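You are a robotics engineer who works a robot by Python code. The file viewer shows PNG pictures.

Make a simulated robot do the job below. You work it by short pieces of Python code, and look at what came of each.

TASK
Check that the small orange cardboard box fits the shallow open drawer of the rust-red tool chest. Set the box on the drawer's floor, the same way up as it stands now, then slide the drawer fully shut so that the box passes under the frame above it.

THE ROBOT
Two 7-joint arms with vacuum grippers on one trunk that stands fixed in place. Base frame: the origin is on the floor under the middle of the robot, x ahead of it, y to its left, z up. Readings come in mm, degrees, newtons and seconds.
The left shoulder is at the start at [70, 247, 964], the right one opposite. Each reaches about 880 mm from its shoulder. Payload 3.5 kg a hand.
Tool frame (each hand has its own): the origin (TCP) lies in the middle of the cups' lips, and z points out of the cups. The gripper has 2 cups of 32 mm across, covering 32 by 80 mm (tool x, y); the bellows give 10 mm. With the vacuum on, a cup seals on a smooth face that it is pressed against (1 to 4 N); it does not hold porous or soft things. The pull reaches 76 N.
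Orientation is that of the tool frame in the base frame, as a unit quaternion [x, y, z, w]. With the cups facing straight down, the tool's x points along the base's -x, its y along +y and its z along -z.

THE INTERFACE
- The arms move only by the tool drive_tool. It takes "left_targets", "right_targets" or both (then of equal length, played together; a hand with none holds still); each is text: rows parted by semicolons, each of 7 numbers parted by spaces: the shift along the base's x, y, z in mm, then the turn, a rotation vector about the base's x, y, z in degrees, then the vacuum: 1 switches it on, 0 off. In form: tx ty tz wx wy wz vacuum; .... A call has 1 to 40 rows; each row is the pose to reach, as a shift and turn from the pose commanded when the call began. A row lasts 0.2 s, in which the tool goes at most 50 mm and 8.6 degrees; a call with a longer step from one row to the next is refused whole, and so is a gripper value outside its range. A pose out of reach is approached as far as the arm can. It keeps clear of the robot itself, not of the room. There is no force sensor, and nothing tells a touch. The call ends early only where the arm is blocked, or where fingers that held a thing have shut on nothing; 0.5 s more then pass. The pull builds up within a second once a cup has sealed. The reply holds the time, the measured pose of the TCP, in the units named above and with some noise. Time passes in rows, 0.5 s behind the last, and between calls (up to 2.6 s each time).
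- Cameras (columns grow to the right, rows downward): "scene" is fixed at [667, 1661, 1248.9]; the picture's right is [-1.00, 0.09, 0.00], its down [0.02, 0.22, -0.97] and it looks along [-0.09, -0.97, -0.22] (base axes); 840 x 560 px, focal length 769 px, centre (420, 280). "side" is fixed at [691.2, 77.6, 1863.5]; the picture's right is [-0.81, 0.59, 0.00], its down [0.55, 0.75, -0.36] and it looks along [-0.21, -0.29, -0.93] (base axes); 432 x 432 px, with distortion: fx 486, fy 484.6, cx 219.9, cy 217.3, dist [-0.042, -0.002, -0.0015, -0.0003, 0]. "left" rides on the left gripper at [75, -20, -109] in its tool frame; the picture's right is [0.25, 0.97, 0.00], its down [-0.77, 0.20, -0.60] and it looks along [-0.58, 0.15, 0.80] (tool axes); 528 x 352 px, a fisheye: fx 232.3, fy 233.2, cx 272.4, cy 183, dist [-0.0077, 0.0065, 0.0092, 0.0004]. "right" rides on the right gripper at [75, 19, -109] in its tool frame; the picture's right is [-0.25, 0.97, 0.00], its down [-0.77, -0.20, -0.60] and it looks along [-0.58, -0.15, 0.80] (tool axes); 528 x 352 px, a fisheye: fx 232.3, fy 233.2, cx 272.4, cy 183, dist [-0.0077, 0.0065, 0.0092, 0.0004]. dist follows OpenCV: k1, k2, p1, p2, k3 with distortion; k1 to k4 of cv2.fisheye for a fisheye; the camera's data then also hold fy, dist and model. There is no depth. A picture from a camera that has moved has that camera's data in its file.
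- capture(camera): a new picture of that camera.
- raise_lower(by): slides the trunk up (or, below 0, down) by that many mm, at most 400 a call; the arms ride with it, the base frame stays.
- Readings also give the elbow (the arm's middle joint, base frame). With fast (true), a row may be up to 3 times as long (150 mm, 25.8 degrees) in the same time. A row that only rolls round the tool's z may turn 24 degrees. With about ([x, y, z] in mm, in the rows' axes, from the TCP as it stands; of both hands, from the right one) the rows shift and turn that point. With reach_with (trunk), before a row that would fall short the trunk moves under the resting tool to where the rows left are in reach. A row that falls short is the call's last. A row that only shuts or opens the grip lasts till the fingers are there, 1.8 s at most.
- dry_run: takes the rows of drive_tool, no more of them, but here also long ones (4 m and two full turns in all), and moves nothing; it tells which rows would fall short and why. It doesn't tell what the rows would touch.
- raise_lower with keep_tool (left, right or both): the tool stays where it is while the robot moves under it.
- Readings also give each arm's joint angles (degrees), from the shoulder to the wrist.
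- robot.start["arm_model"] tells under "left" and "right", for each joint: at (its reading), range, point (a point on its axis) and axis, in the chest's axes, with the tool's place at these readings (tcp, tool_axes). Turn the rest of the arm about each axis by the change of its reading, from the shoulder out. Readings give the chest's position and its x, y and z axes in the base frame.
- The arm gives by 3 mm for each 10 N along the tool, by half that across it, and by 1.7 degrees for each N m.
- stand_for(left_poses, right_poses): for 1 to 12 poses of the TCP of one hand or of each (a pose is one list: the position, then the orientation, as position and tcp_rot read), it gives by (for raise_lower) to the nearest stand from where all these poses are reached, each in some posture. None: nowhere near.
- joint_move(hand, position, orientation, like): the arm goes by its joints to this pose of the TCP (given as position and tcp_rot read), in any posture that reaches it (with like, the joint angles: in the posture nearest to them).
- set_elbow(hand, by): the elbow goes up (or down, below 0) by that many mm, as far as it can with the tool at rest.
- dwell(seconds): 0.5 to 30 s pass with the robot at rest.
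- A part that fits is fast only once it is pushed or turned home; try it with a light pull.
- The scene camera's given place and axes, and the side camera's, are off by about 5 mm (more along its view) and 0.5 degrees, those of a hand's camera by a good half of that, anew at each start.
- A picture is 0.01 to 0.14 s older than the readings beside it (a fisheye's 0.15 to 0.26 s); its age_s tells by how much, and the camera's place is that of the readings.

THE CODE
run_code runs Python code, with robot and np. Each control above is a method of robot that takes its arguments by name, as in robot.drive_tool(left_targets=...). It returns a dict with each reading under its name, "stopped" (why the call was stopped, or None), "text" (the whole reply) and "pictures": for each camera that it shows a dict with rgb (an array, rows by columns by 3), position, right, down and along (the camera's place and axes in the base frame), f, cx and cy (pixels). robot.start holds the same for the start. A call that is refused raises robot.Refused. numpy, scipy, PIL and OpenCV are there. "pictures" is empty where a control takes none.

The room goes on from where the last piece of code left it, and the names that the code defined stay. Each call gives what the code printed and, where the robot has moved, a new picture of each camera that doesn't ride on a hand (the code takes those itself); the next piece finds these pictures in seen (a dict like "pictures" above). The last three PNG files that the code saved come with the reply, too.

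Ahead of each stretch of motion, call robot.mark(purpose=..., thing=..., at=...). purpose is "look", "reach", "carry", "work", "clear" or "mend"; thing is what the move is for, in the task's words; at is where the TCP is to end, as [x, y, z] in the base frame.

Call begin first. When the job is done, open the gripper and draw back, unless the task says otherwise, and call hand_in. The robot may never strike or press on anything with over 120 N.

Request:
begin()

```text
The code runs in /workdir/runs/start0.
time_s: 0.0
left_position: [459.5, -7.9, 1106.1]
left_tcp_rot: [0.0, 1.0, 0.0, 0.0]
left_joint angles: [163.9, -9.5, 41.1, 76.2, 39.2, -84.3, 2.9]
left_elbow: [189.5, 168.2, 1293.8]
right_position: [419.8, -446.0, 1147.5]
right_tcp_rot: [0.0, 1.0, -0.001, 0.001]
right_joint angles: [169.6, 9.5, -38.5, 75.6, -72.5, -90.9, 33.0]
right_elbow: [161.2, -323.6, 1302.6]
trunk travel left (down, up): [-460.0, 380.0]
chest position: [-0.0, -1.5, 963.4]
chest axes: [[1.0, 0.0, -0.0001], [0.0, 1.0, 0.0002], [0.0001, -0.0002, 1.0]]
at 0 s; pictures: scene, side
```

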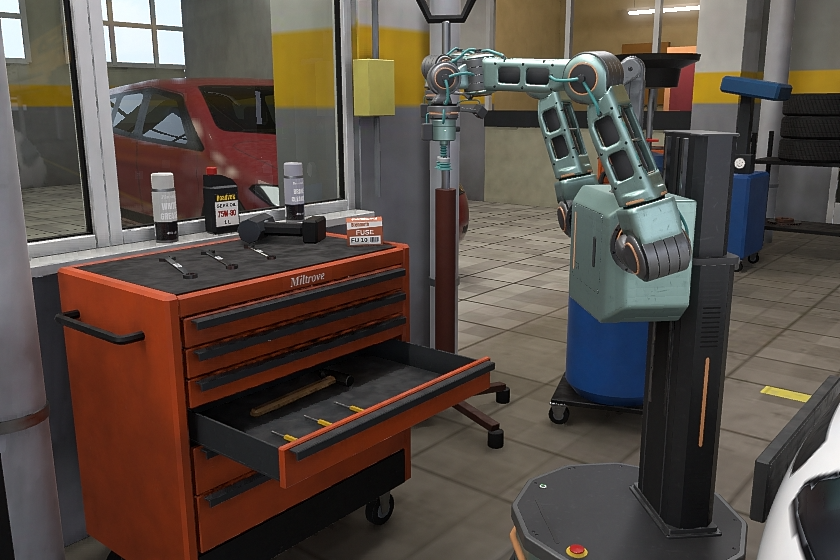

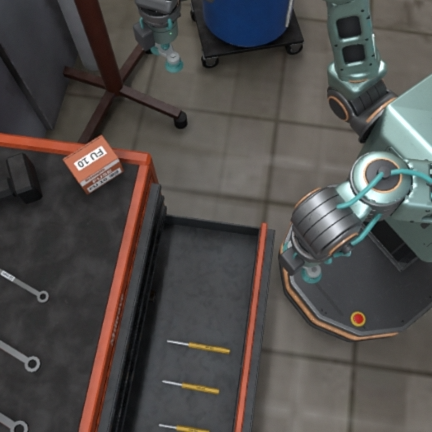

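```python
from PIL import Image
import cv2, json
print(robot.start.keys())
for k,v in robot.start.items():
    if k not in('pictures',): print(k, v)
P={}
for c in ['scene','side','left','right']:
    r=robot.capture(camera=c)
    P[c]=r['pictures'][c]
    print(c,{k:v for k,v in P[c].items() if k!='rgb'})
    Image.fromarray(P[c]['rgb']).save(f'{c}0.png')
def crop(p,box,s,name):
    im=Image.fromarray(p['rgb']).crop(box); im=im.resize((im.width*s,im.height*s),Image.LANCZOS); im.save(name)
crop(P['left'],(0,0,528,352),2,'a.png')
crop(P['right'],(0,0,528,352),2,'b.png')
crop(P['side'],(0,0,432,432),3,'c.png')
```

```text
dict_keys(['stopped', 'text', 'time_s', 'left_position', 'left_tcp_rot', 'left_joint angles', 'left_elbow', 'right_position', 'right_tcp_rot', 'right_joint angles', 'right_elbow', 'trunk travel left (down, up)', 'chest position', 'chest axes', 'pictures', 'arm_model'])
stopped None
text time_s: 0.0
left_position: [459.5, -7.9, 1106.1]
left_tcp_rot: [0.0, 1.0, 0.0, 0.0]
left_joint angles: [163.9, -9.5, 41.1, 76.2, 39.2, -84.3, 2.9]
left_elbow: [189.5, 168.2, 1293.8]
right_position: [419.8, -446.0, 1147.5]
right_tcp_rot: [0.0, 1.0, -0.001, 0.001]
right_joint angles: [169.6, 9.5, -38.5, 75.6, -72.5, -90.9, 33.0]
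right_elbow: [161.2, -323.6, 1302.6]
trunk travel left (down, up): [-460.0, 380.0]
chest position: [-0.0, -1.5, 963.4]
chest axes: [[1.0, 0.0, -0.0001], [0.0, 1.0, 0.0002], [0.0001, -0.0002, 1.0]]
time_s 0.0
left_position [459.5, -7.9, 1106.1]
left_tcp_rot [0.0, 1.0, 0.0, 0.0]
left_joint angles [163.9, -9.5, 41.1, 76.2, 39.2, -84.3, 2.9]
left_elbow [189.5, 168.2, 1293.8]
right_position [419.8, -446.0, 1147.5]
right_tcp_rot [0.0, 1.0, -0.001, 0.001]
right_joint angles [169.6, 9.5, -38.5, 75.6, -72.5, -90.9, 33.0]
right_elbow [161.2, -323.6, 1302.6]
trunk travel left (down, up) [-460.0, 380.0]
chest position [-0.0, -1.5, 963.4]
chest axes [[1.0, 0.0, -0.0001], [0.0, 1.0, 0.0002], [0.0001, -0.0002, 1.0]]
arm_model {'left': {'at': [163.95, -9.49, 41.11, 76.18, 39.17, -84.31, 2.85], 'range': [[-66.0, 170.0], [-23.0, 147.0], [-147.0, 147.0], [2.0, 144.0], [-84.0, 84.0], [-115.0, 115.0], [-172.0, 172.0]], 'point': [[69.9, 174.4, 0.1], [69.9, 246.9, 0.0], [99.1, 229.2, 101.6], [188.9, 167.9, 329.0], [381.2, -3.6, 340.2], [458.4, -7.4, 332.5], [458.4, -7.4, 277.5]], 'axis': [[0.0, -1.0, 0.0002], [-0.961, 0.0, 0.2764], [-0.2726, 0.1646, -0.9479], [0.6662, 0.7431, -0.0625], [0.0989, -0.0049, 0.9951], [-0.0497, -0.9988, 0.0], [-0.0001, 0.0, 1.0]], 'slides': [False, False, False, False, False, False, False], 'tcp': [458.4, -7.4, 142.5], 'tool_axes': [[-1.0, -0.0001, -0.0001], [-0.0001, 1.0, 0.0], [0.0001, 0.0, -1.0]]}, 'right': {'at': [169.6, 9.52, -38.54, 75.58, -72.48, -90.9, 32.99], 'range': [[-66.0, 170.0], [-23.0, 147.0], [-147.0, 147.0], [2.0, 144.0], [-84.0, 84.0], [-115.0, 115.0], [-172.0, 172.0]], 'point': [[69.9, -174.0, 0.1], [69.9, -246.6, 0.1], [89.0, -264.3, 104.1], [156.8, -324.7, 339.1], [353.9, -487.8, 371.9], [419.1, -445.6, 373.2], [419.1, -445.7, 318.2]], 'axis':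 [[0.0, -1.0, 0.0002], [0.9836, 0.0, -0.1805], [0.178, -0.1653, 0.9701], [0.6362, 0.7714, 0.0147], [0.0145, 0.0071, -0.9999], [0.5442, -0.839, 0.0019], [0.0013, -0.0015, -1.0]], 'slides': [False, False, False, False, False, False, False], 'tcp': [419.3, -445.9, 183.2], 'tool_axes': [[-1.0, 0.0004, -0.0013], [0.0004, 1.0, -0.0015], [0.0013, -0.0015, -1.0]]}}
scene {'position': array([ 667. , 1661. , 1248.9]), 'right': array([-0.9958,  0.092 ,  0.    ]), 'down': array([ 0.0205,  0.2215, -0.9749]), 'along': array([-0.0897, -0.9708, -0.2224]), 'f': 769.3, 'cx': 420.0, 'cy': 280.0, 'age_s': 0.07}
side {'position': array([ 691.2,   77.6, 1863.5]), 'right': array([-0.8053,  0.5929,  0.    ]), 'down': array([ 0.554 ,  0.7525, -0.3561]), 'along': array([-0.2111, -0.2868, -0.9345]), 'f': 486.0, 'cx': 219.9, 'cy': 217.3, 'fy': 484.6, 'dist': array([-0.042 , -0.002 , -0.0015, -0.0003,  0.    ]), 'model': 'radial', 'age_s': 0.085}
left {'position': array([ 384.7,  -26. , 1215.1]), 'right': array([-0.2545,  0.9671, -0.0025]), 'down': array([0.7707, 0.2043, 0.6036]), 'along': array([ 0.5841,  0.1517, -0.7973]), 'f': 232.3, 'cx': 272.4, 'cy': 183.0, 'fy': 233.2, 'dist': array([-0.0077,  0.0065,  0.0092,  0.0004]), 'model': 'fisheye', 'age_s': 0.166}
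right {'position': array([ 345.8, -427.8, 1254.5]), 'right': array([ 0.252 ,  0.9677, -0.0014]), 'down': array([ 0.7711, -0.1999,  0.6046]), 'along': array([ 0.5848, -0.1534, -0.7966]), 'f': 232.3, 'cx': 272.4, 'cy': 183.0, 'fy': 233.2, 'dist': array([-0.0077,  0.0065,  0.0092,  0.0004]), 'model': 'fisheye', 'age_s': 0.233}
at 0 s; pictures: a.png, b.png, c.png
```

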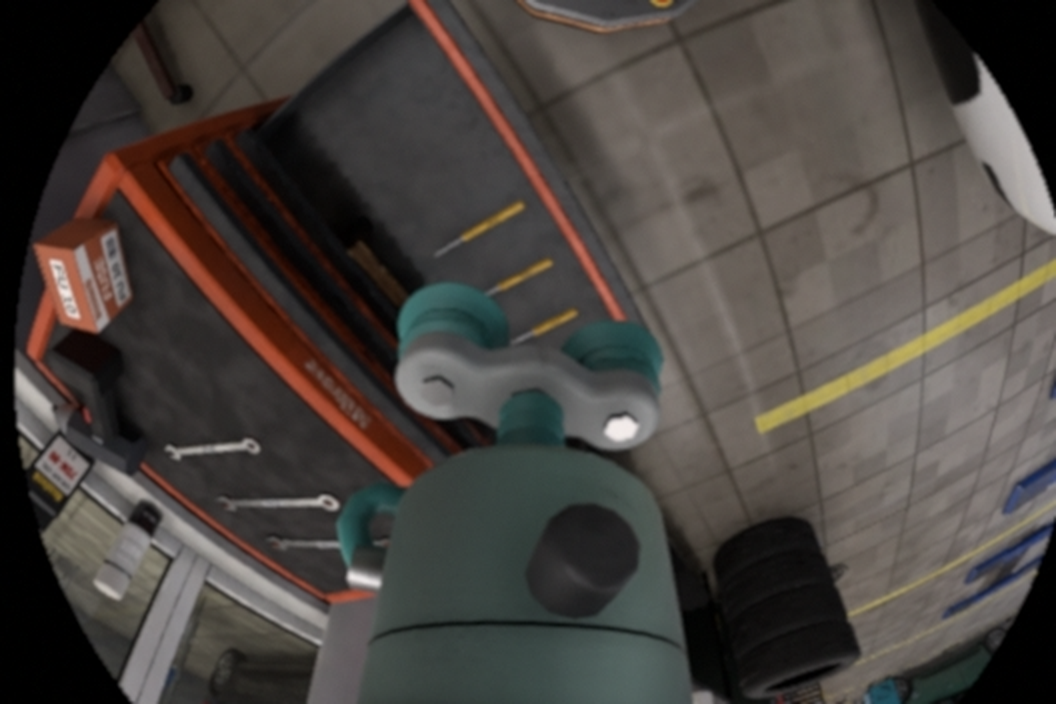

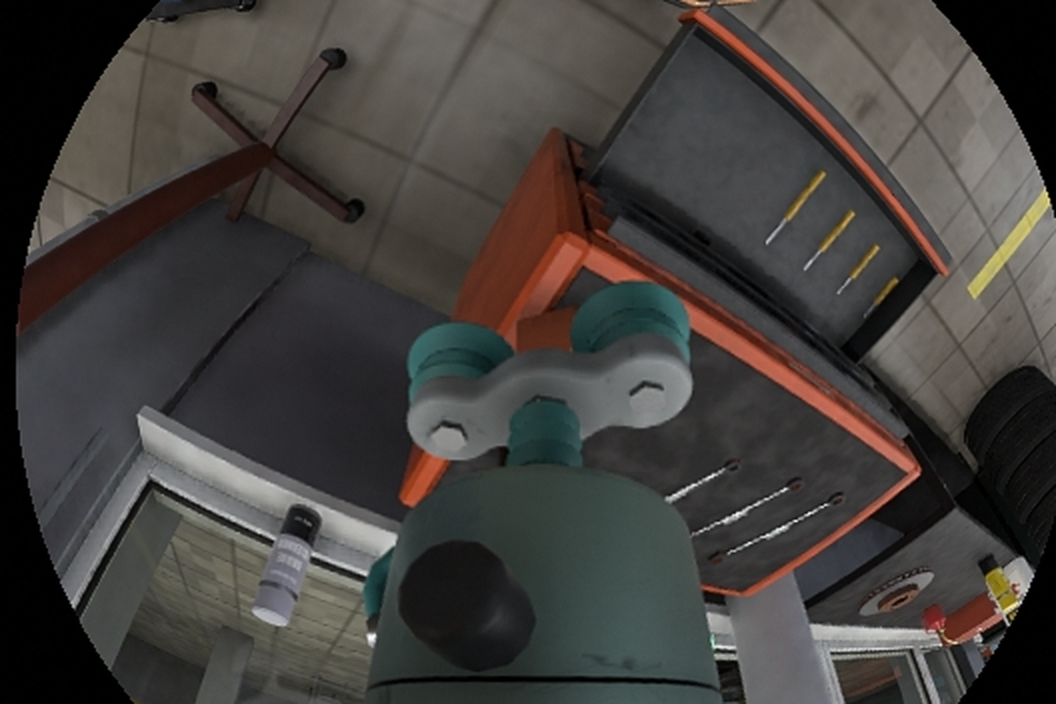

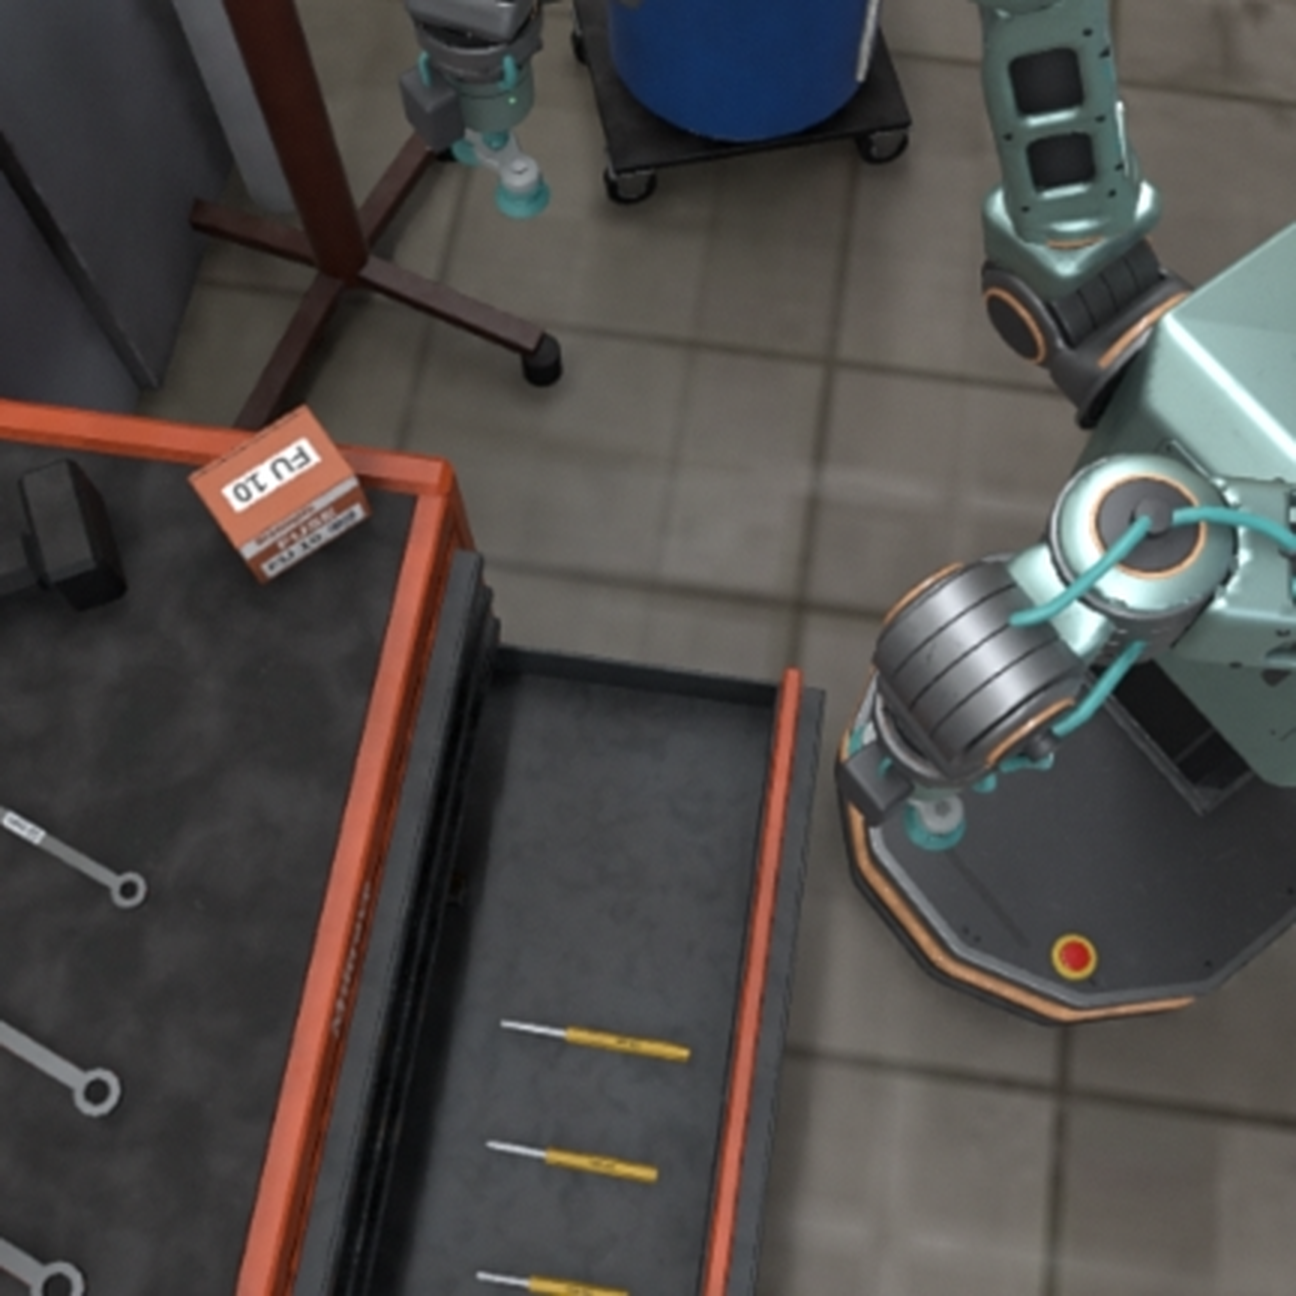

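```python
from PIL import ImageDraw
def avg(cam,n=6):
    ps=[robot.capture(camera=cam)['pictures'][cam] for _ in range(n)]
    p=dict(ps[-1]); p['rgb']=np.mean([q['rgb'].astype(float) for q in ps],0).round().astype(np.uint8)
    for k in ('position','right','down','along'): p[k]=np.mean([q[k] for q in ps],0)
    return p
for c in ['scene','side','left','right']: P[c]=avg(c,5)
def crop(p,box,s,name,step=10,pts=None,gain=1.0,grid=True):
    a=p['rgb']
    if gain!=1: a=(255*(a/255.)**(1/gain)).astype(np.uint8)
    im=Image.fromarray(a).crop(box); im=im.resize((im.width*s,im.height*s),Image.BICUBIC)
    d=ImageDraw.Draw(im)
    if grid:
      for u in range((box[0]//step+1)*step,box[2],step):
        x=(u-box[0]+0.5)*s; d.line([x,0,x,8],fill=(0,255,0)); d.text((x+2,8),str(u),fill=(0,255,0))
      for v in range((box[1]//step+1)*step,box[3],step):
        y=(v-box[1]+0.5)*s; d.line([0,y,8,y],fill=(0,255,0)); d.text((10,y-5),str(v),fill=(0,255,0))
    if pts is not None:
        for q in pts:
            x=(q[0]-box[0]+.5)*s;y=(q[1]-box[1]+.5)*s
            d.ellipse([x-2,y-2,x+2,y+2],fill=(0,255,255))
    im.save(name)
def ray(p,u,v):
    K=np.array([[p['f'],0,p['cx']],[0,p.get('fy',p['f']),p['cy']],[0,0,1.]])
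    pt=np.array([[[u,v]]],float)
    m=p.get('model')
    if m=='fisheye': x,y=cv2.fisheye.undistortPoints(pt,K,np.array(p['dist']))[0,0]
    elif m=='radial': x,y=cv2.undistortPoints(pt,K,np.array(p['dist']))[0,0]
    else: x,y=(u-p['cx'])/p['f'],(v-p['cy'])/p['f']
    d=x*np.array(p['right'])+y*np.array(p['down'])+np.array(p['along'])
    return np.array(p['position'],float),d/np.linalg.norm(d)
def proj(p,X):
    X=np.atleast_2d(np.array(X,float))-p['position']
    c=np.stack([X@p['right'],X@p['down'],X@p['along']],1)
    m=p.get('model'); fx=p['f'];fy=p.get('fy',fx)
    if m=='fisheye':
        r=np.hypot(c[:,0],c[:,1]); th=np.arctan2(r,c[:,2]); k=p['dist']
        td=th*(1+k[0]*th**2+k[1]*th**4+k[2]*th**6+k[3]*th**8)
        return np.stack([fx*td*c[:,0]/r+p['cx'],fy*td*c[:,1]/r+p['cy']],1)
    x=c[:,0]/c[:,2];y=c[:,1]/c[:,2]
    if m=='radial':
        k1,k2,p1,p2,k3=p['dist']; r2=x*x+y*y; f=1+k1*r2+k2*r2**2+k3*r2**3
        x,y=x*f+2*p1*x*y+p2*(r2+2*x*x), y*f+p1*(r2+2*y*y)+2*p2*x*y
    return np.stack([fx*x+p['cx'],fy*y+p['cy']],1)
def tri(*obs):
    A=np.zeros((3,3));b=np.zeros(3)
    for p,u,v in obs:
        o,d=ray(p,u,v); M=np.eye(3)-np.outer(d,d);A+=M;b+=M@o
    X=np.linalg.solve(A,b)
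    return X.round(1),[ (proj(p,X)[0]-[u,v]).round(1) for p,u,v in obs]
def onz(p,u,v,z):
    o,d=ray(p,u,v); return o+d*(z-o[2])/d[2]
crop(P['scene'],(330,200,420,270),12,'a.png')
crop(P['side'],(50,120,170,210),9,'b.png')
crop(P['left'],(0,70,100,190),9,'c.png')
```

```text
at 0 s; pictures: a.png, b.png, c.png
```

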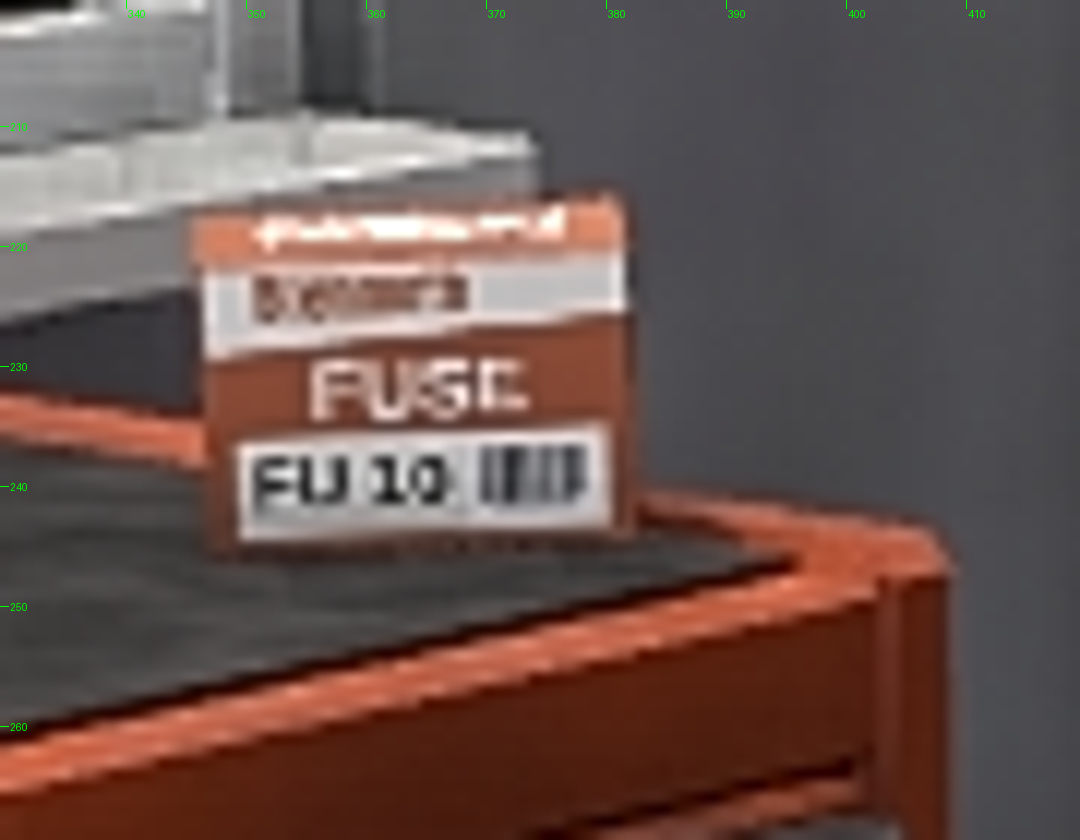

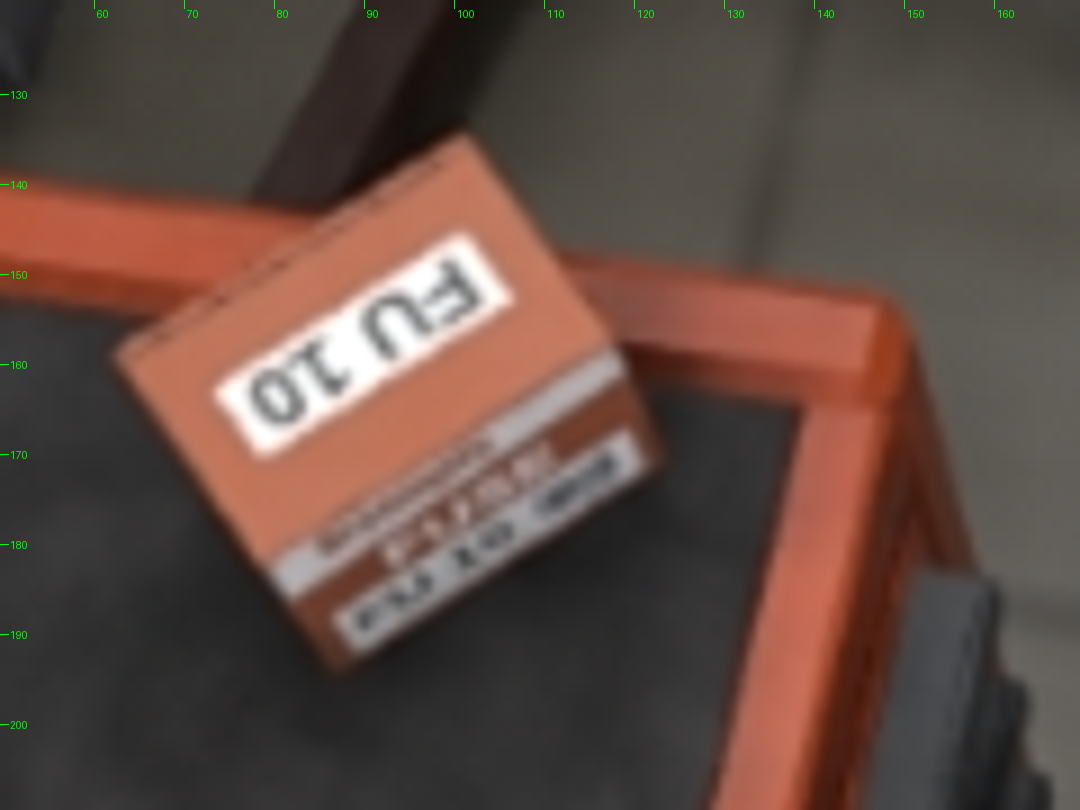

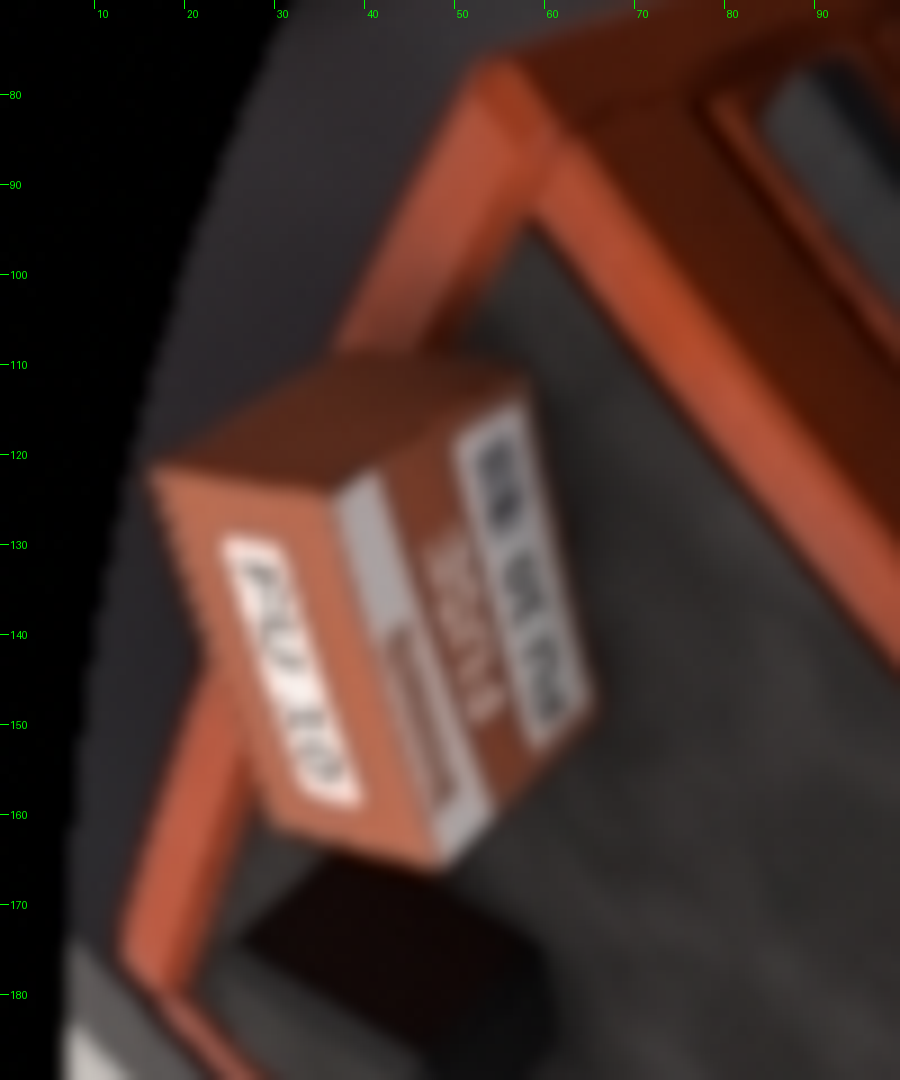

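```python
S,D,L,R=P['scene'],P['side'],P['left'],P['right']
box={'tfl':[(346.2,221.8),(79.1,182.8),(48.5,166.4)],'tfr':[(381.7,220.3),(117.8,157.6),(36.4,124.7)],
'bfl':[(347.2,246.2),(87.1,194.5),(66.5,148.2)],'bfr':[(382.5,244.3),(123.6,170.8),(58.1,111.5)],
'tbl':[(345.5,217.3),(61.8,158.9),(29.7,161.1)],'tbr':[(381.3,215.8),(101.3,133.8),(15.9,121.4)]}
for k,v in box.items():
    print(k,tri((S,*v[0]),(D,*v[1]),(L,*v[2])), tri((S,*v[0]),(D,*v[1]))[0], tri((L,*v[2]),(D,*v[1]))[0])
crop(S,(170,330,350,510),6,'a.png',gain=1.6)
crop(S,(350,290,520,420),7,'b.png',gain=1.6)
crop(D,(120,190,300,432),5,'c.png',gain=1.6)
```

```text
tfl (array([ 674.9, -445.8,  932. ]), [array([0.5, 0.9]), array([0.3, 0.9]), array([-1.5,  1. ])]) [ 675.2 -446.4  934.5] [ 675.4 -448.8  926.9]
tfr (array([ 576.8, -446.3,  933.6]), [array([0.6, 1.3]), array([0.5, 1. ]), array([-2.3,  1.6])]) [ 577.6 -447.   937.3] [ 577. -452.  925.]
bfl (array([ 673. , -448.9,  862.4]), [array([0.6, 1.2]), array([0.6, 0.7]), array([-1.6,  1.5])]) [ 674.  -449.3  865.9] [ 674.2 -453.9  853.8]
bfr (array([ 576.2, -446.3,  867.6]), [array([0.3, 0.8]), array([0.6, 1.2]), array([-2.1,  0.7])]) [ 576.4 -448.6  869.7] [ 576.8 -451.3  859.8]
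tbl (array([ 676.2, -516.8,  933.2]), [array([0.7, 1.2]), array([0.2, 0.8]), array([-1.6,  1.4])]) [ 676.9 -516.3  937. ] [ 676.8 -521.4  926.4]
tbr (array([ 575.3, -516.5,  936.5]), [array([0.4, 1.1]), array([0.4, 0.9]), array([-2.1,  1.2])]) [ 575.8 -516.8  939.9] [ 575.5 -522.   929.1]
at 0 s; pictures: a.png, b.png, c.png
```

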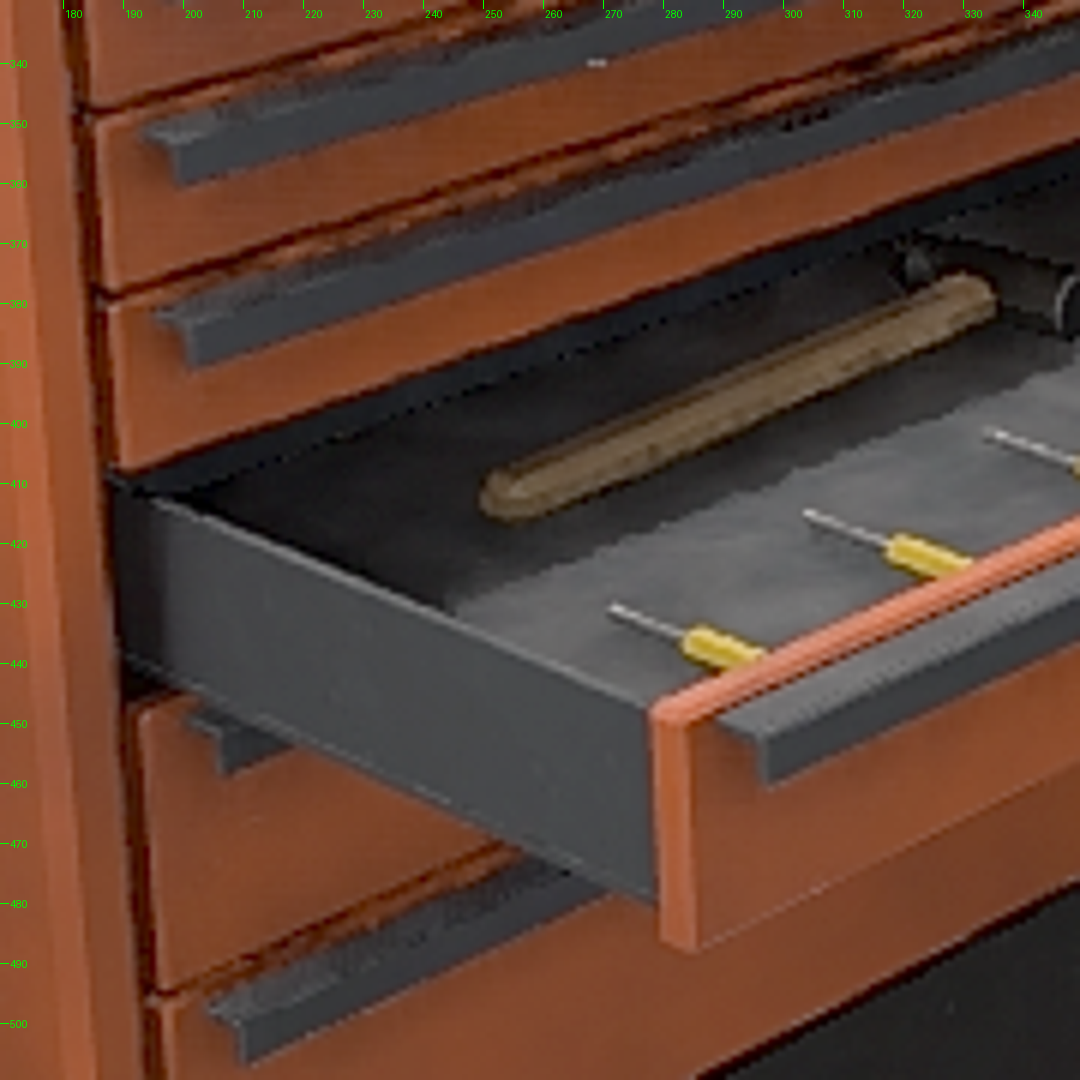

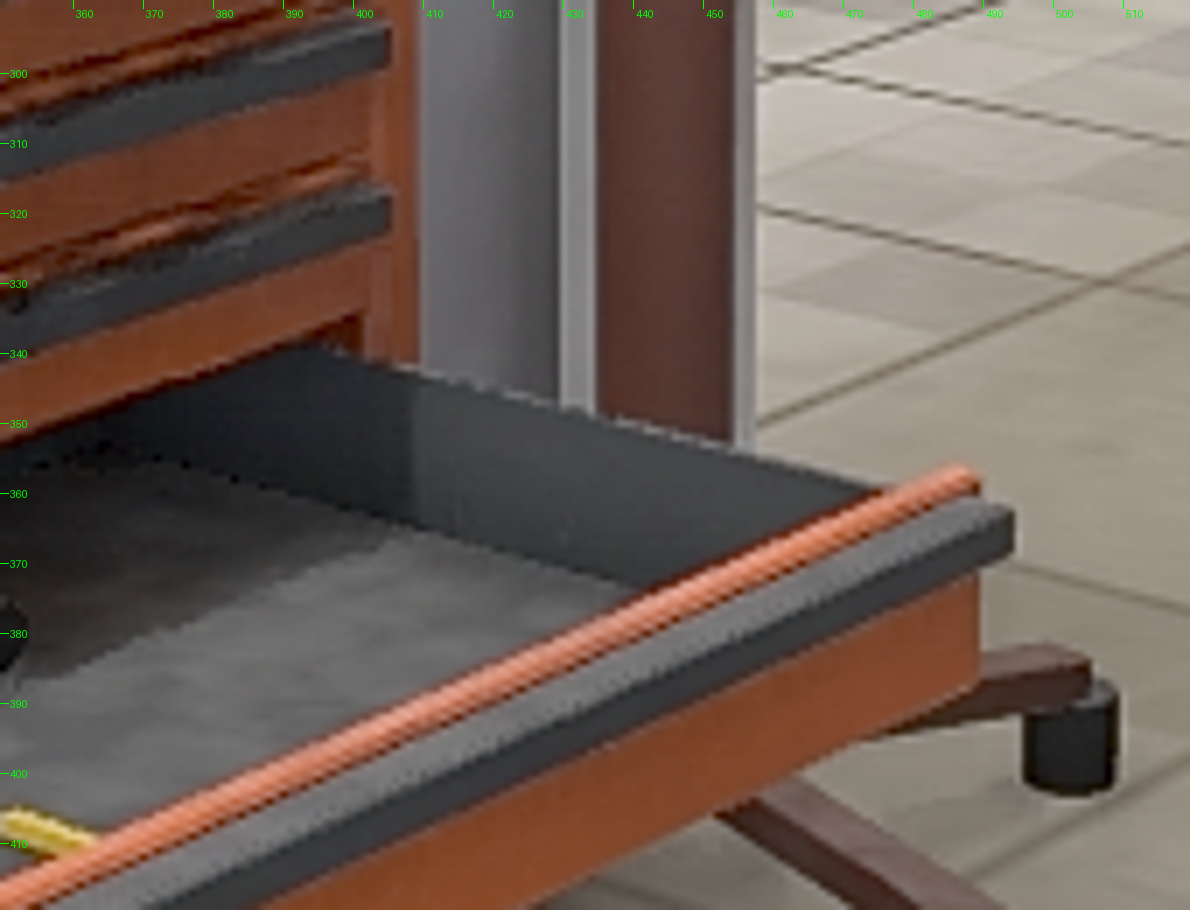

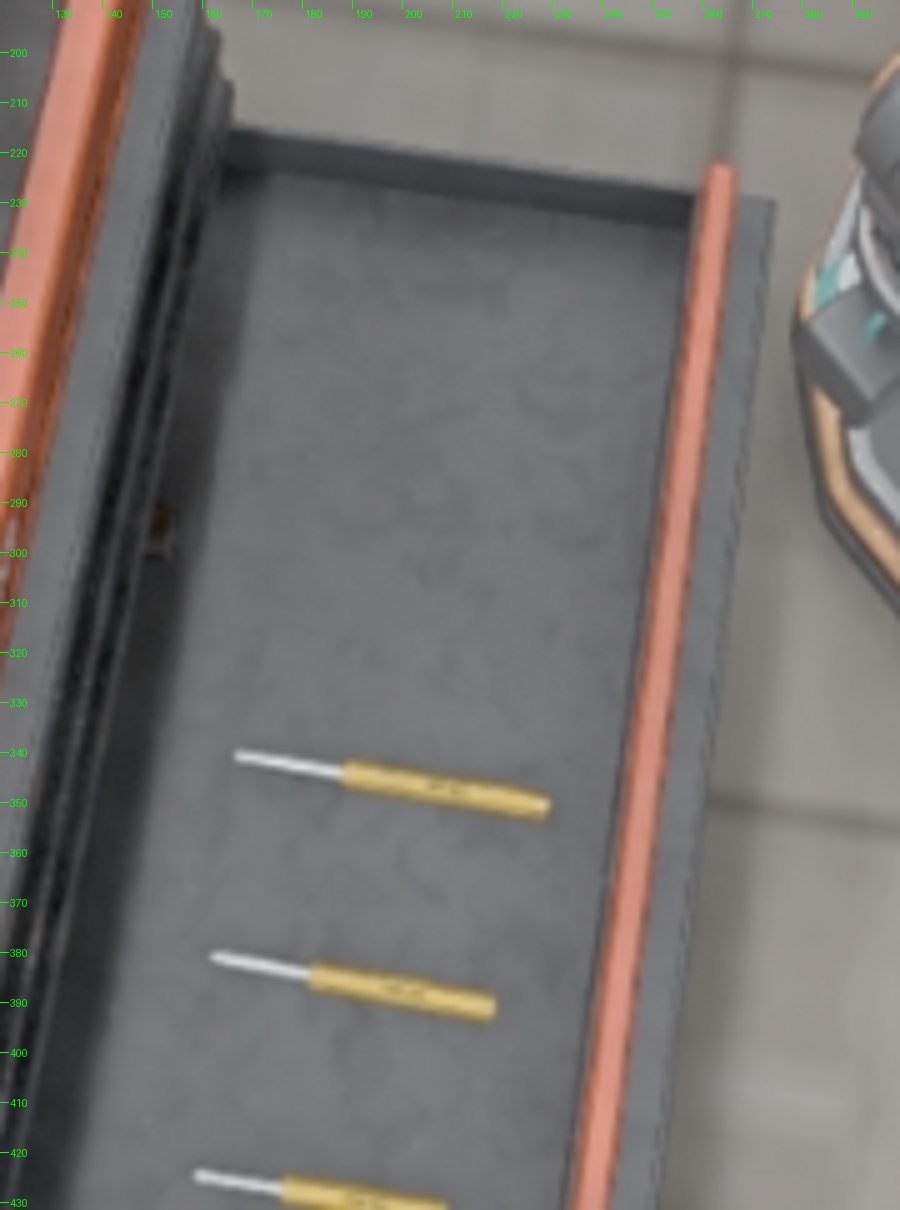

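```python
crop(R,(260,0,490,200),5,'a.png',gain=1.6)
crop(L,(100,0,340,200),5,'b.png',gain=1.6)
crop(S,(40,210,330,340),4,'c.png',gain=1.3)
```

```text
at 0 s; pictures: a.png, b.png, c.png
```

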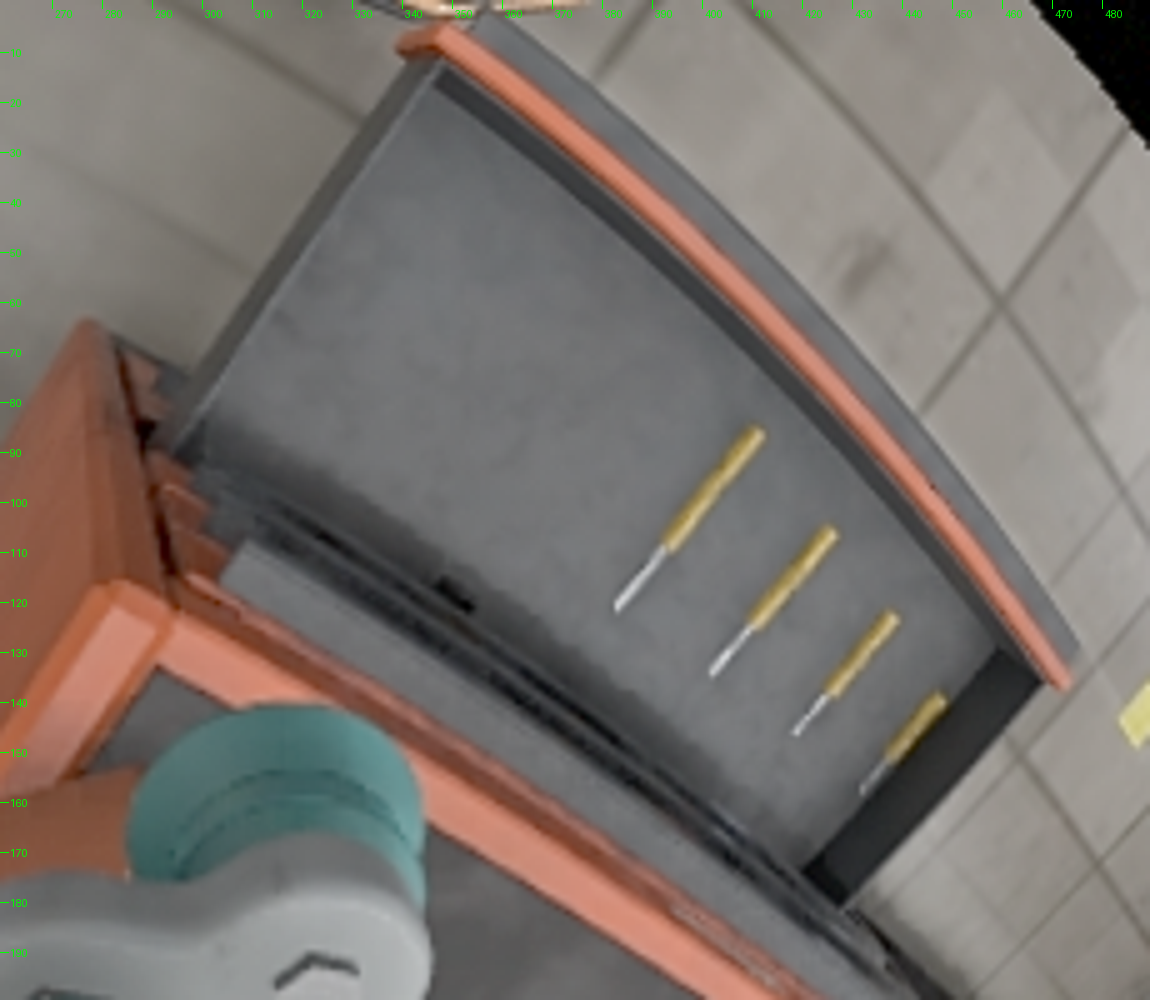

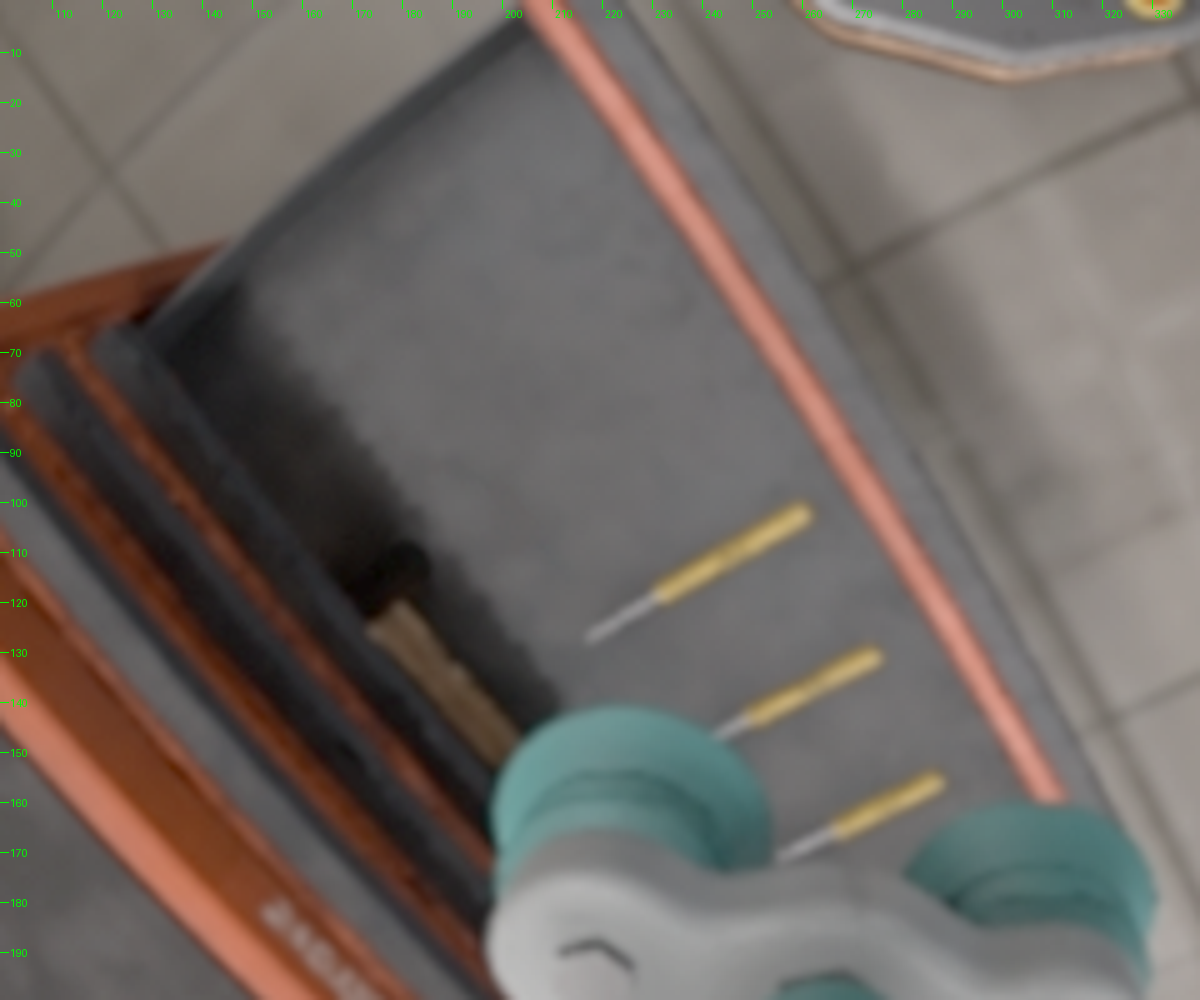

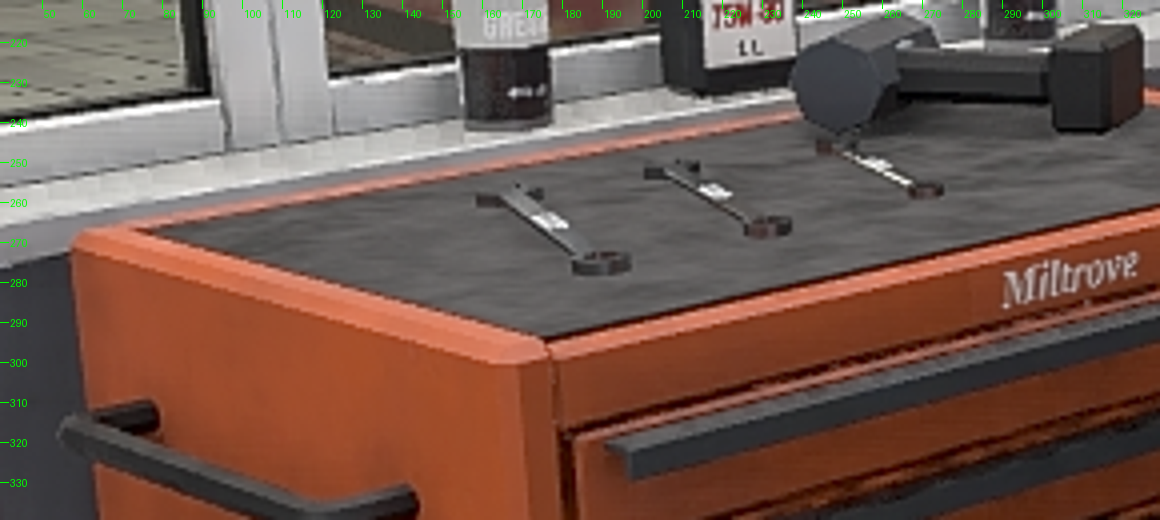

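```python
def circ(c,r=16,n=16): return np.array([[c[0]+r*np.cos(t),c[1]+r*np.sin(t),c[2]] for t in np.linspace(0,2*np.pi,n,endpoint=False)])
rd=[robot.capture(camera='side') for _ in range(3)]
print([ {k:v for k,v in r.items() if k not in('pictures','text')} for r in rd][0])
lp=np.array(robot.start['left_position']);rp=np.array(robot.start['right_position'])
cups=np.vstack([circ(q+[0,s*24,0]) for q in(lp,rp) for s in(1,-1)])
crop(D,(130,20,200,90),12,'a.png',pts=proj(D,cups))
crop(D,(275,235,345,305),12,'b.png',pts=proj(D,cups))
crop(S,(410,120,480,190),12,'c.png',pts=proj(S,cups))
```

```text
{'stopped': None, 'taken': ''}
at 0 s; pictures: a.png, b.png, c.png
```

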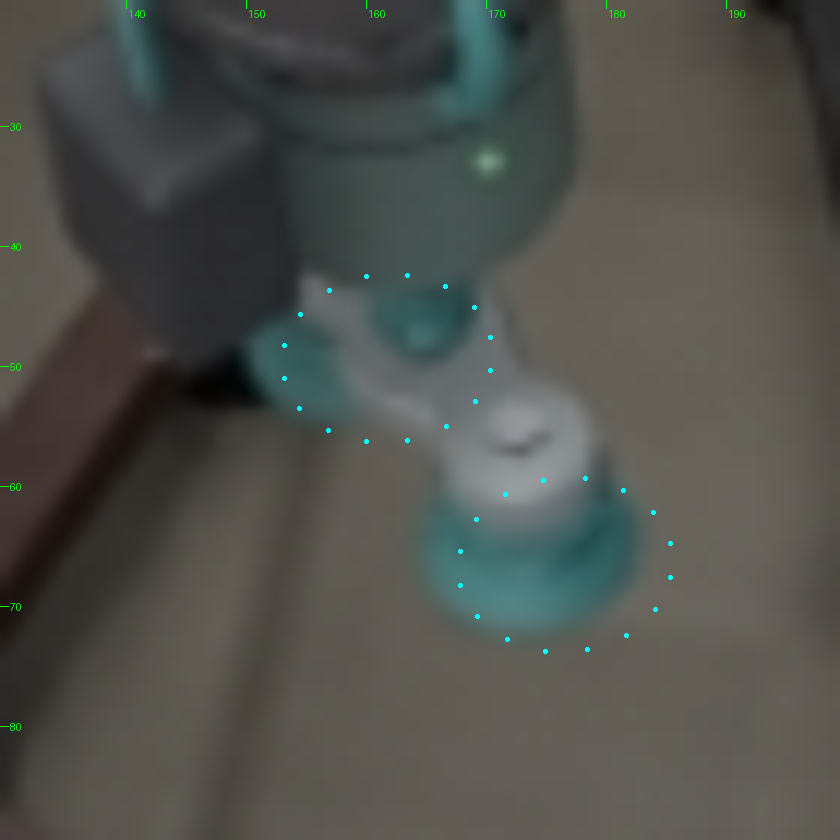

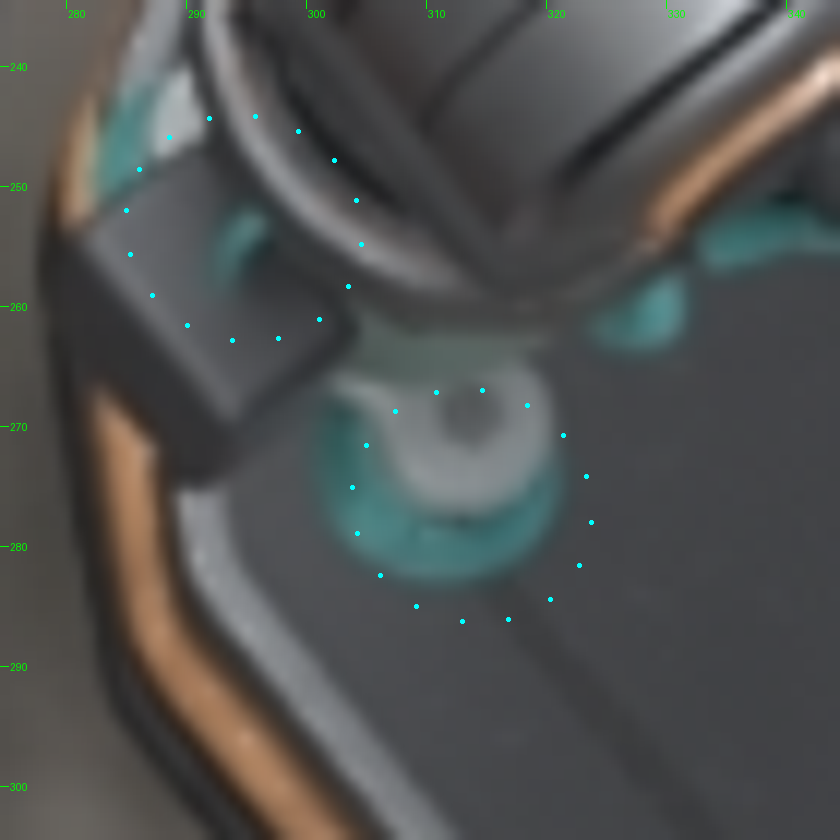

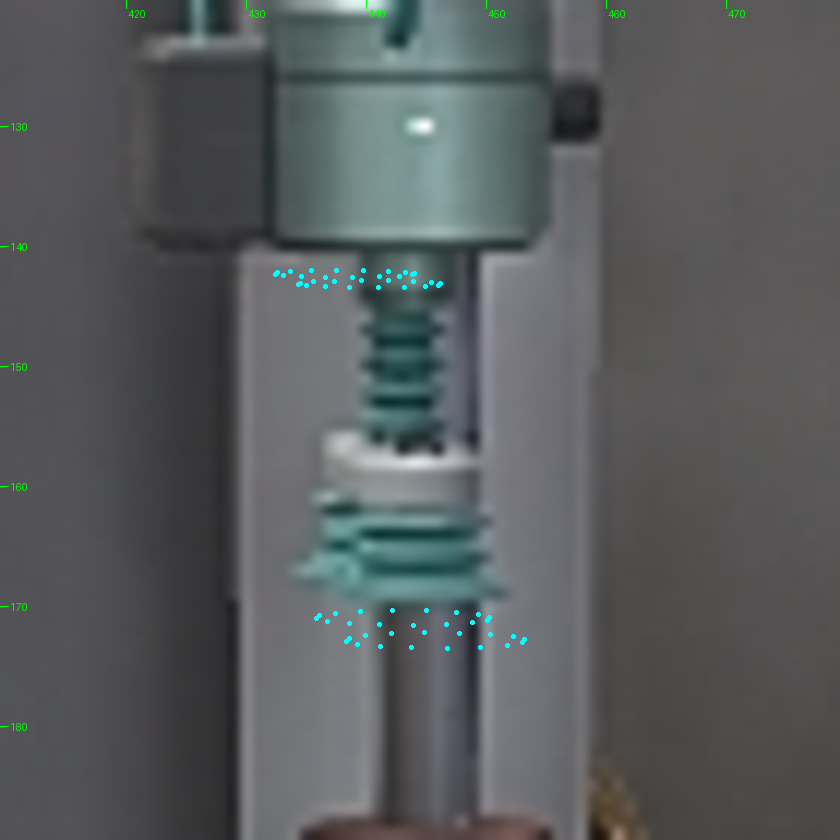

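```python
from scipy.optimize import least_squares
from scipy.spatial.transform import Rotation as Rot
PIC={'S':(S,'scene'),'D':(D,'side'),'L':(L,'left'),'R':(R,'right')}
OBS={k:{'S':v[0],'D':v[1],'L':v[2]} for k,v in box.items()}
OBS.update({
's1t':{'S':(333.7,401.7),'D':(166.7,340.5),'R':(382.7,121.5),'L':(216.7,127.3)},
's1e':{'D':(229.5,350.7),'R':(411.5,85.1),'L':(261.5,101.7)},
's1h':{'D':(188.3,344.1),'R':(393.1,108.9),'L':(230.9,118.9),'S':(348.7,407.2)},
's2t':{'S':(303.7,415.0),'D':(161.7,380.9),'R':(401.7,134.5)},
's2h':{'S':(317.7,420.7),'D':(181.5,384.3),'R':(410.1,124.7),'L':(249.1,143.1)},
's2e':{'D':(218.7,391.1),'R':(425.9,105.5),'L':(275.7,130.5)},
's3t':{'S':(271.2,430.7),'D':(158.5,424.5),'R':(418.3,146.5)},
's3h':{'S':(283.8,436.0),'D':(175.9,427.5),'R':(425.5,138.5),'L':(266.7,165.7)},
's3e':{'R':(438.5,122.3),'L':(288.1,155.5)},
'dfar':{'S':(487.8,356.2),'D':(263.9,222.3),'R':(349.5,4.9)},
'dnear':{'S':(281.2,449.0),'R':(472.5,136.7)},
'mat':{'S':(396.4,246.3),'D':(138.9,164.5),'L':(58.4,93.4),'R':(291.1,133.1)},
})
KNOWN=[('D',rp+[0,24,0],proj(D,rp+[0,24,0])[0]+[-2.8,-1.5]),('D',lp+[0,24,0],proj(D,lp+[0,24,0])[0]+[-2.6,-3.3]),('S',lp+[0,24,0],proj(S,lp+[0,24,0])[0]+[-1.7,-3.8])]
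def cc(o,s,l): return [(o[0]+x/s-.5,o[1]+y/s-.5) for x,y in l]
LIPS=[('L',lp+[0,-24,0],cc((100,0),5,[(615,706),(530,742),(497,800),(700,730),(760,790),(772,835)])),
('L',lp+[0,24,0],cc((100,0),5,[(1050,803),(960,825),(905,875),(1120,830),(1157,895)])),
('R',rp+[0,24,0],cc((260,0),5,[(290,703),(200,725),(140,790),(128,840),(370,725),(420,795)])),
('R',rp+[0,-24,0],cc((0,0),2,[(460,322),(420,336),(408,365),(495,333),(514,352)]))]
CN=['scene','side','left','right']
def corr(p,c):
    q=dict(p); M=np.stack([p['right'],p['down'],p['along']],1)
    q['position']=p['position']+M@c[:3]
    M2=M@Rot.from_rotvec(np.radians(c[3:])).as_matrix()
    q['right'],q['down'],q['along']=M2.T
    return q
def BA(extra=None):
    names=list(OBS)
    X0=np.array([tri(*[(PIC[c][0],*uv) for c,uv in OBS[n].items()])[0] for n in names])
    def res(x):
        C=dict(zip(CN,x[:24].reshape(4,6))); X=dict(zip(names,x[24:].reshape(-1,3)))
        Q={k:corr(p,C[c]) for k,(p,c) in PIC.items()}
        r=[]
        for c in CN: r+=list(C[c]/(np.array([4,4,7,.35,.35,.35]) if c in('scene','side') else np.array([2.2,2.2,3,.25,.25,.25])))
        for n in names:
            for c,uv in OBS[n].items(): r+=list((proj(Q[c],X[n])[0]-uv)/0.5)
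        for c,Y,uv in KNOWN: r+=list((proj(Q[c],Y)[0]-uv)/0.6)
        for c,Y,l in LIPS:
            for uv in l: r.append((np.linalg.norm(onz(Q[c],*uv,Y[2])-Y)-16)/1.5)
        for grp in (['tfl','tfr','tbl','tbr'],['bfl','bfr'],['dfar','dnear'],['s1h','s2h','s3h','s1e','s2e','s3e']):
            z=np.array([X[g][2] for g in grp]); r+=list((z-z.mean())/1.0)
        if extra: r+=list(extra(X,Q))
        return np.array(r)
    s=least_squares(res,np.r_[np.zeros(24),X0.ravel()])
    C=dict(zip(CN,s.x[:24].reshape(4,6))); X=dict(zip(names,s.x[24:].reshape(-1,3)))
    print('rms',np.sqrt(np.mean(s.fun**2)))
    return C,X,{k:corr(p,C[c]) for k,(p,c) in PIC.items()}
np.set_printoptions(suppress=True,precision=2)
C,X,Q=BA()
for c in C: print(c,C[c])
for n in X: print(n,X[n].round(1))
e=X['dnear']-X['dfar'];print(np.linalg.norm(e),np.degrees(np.arctan2(e[1],e[0])))
```

```text
rms 0.5432614534070396
scene [ 0.67  0.08  1.8  -0.24  0.06  0.29]
side [ 0.66  2.83 -2.05 -0.11  0.23  0.12]
left [ 1.99  0.36 -4.13 -0.17  0.16  0.23]
right [ 1.65 -0.85  3.92 -0.41 -0.2   0.01]
tfl [ 672.6 -443.1  928.5]
tfr [ 574.3 -444.6  928.7]
bfl [ 670.9 -445.9  858.9]
bfr [ 574.2 -445.8  860.7]
tbl [ 673.7 -514.8  928.8]
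tbr [ 572.8 -516.2  930. ]
s1t [ 714.3 -122.8  531.9]
s1e [595.5  -1.2 532.7]
s1h [675.  -80.8 532.8]
s2t [783.  -43.8 533.3]
s2h [747.6  -7.  532.8]
s2e [679.6  64.7 532.7]
s3t [850.3  39.1 533.8]
s3h [819.3  70.8 533.3]
s3e [758.4 131.2 532.9]
dfar [ 315.4 -214.7  602.7]
dnear [806.  277.3 601.1]
mat [ 536.  -441.4  856. ]
694.7695561568454 45.082752125727794
at 0 s; pictures: none, as the robot has not moved
```

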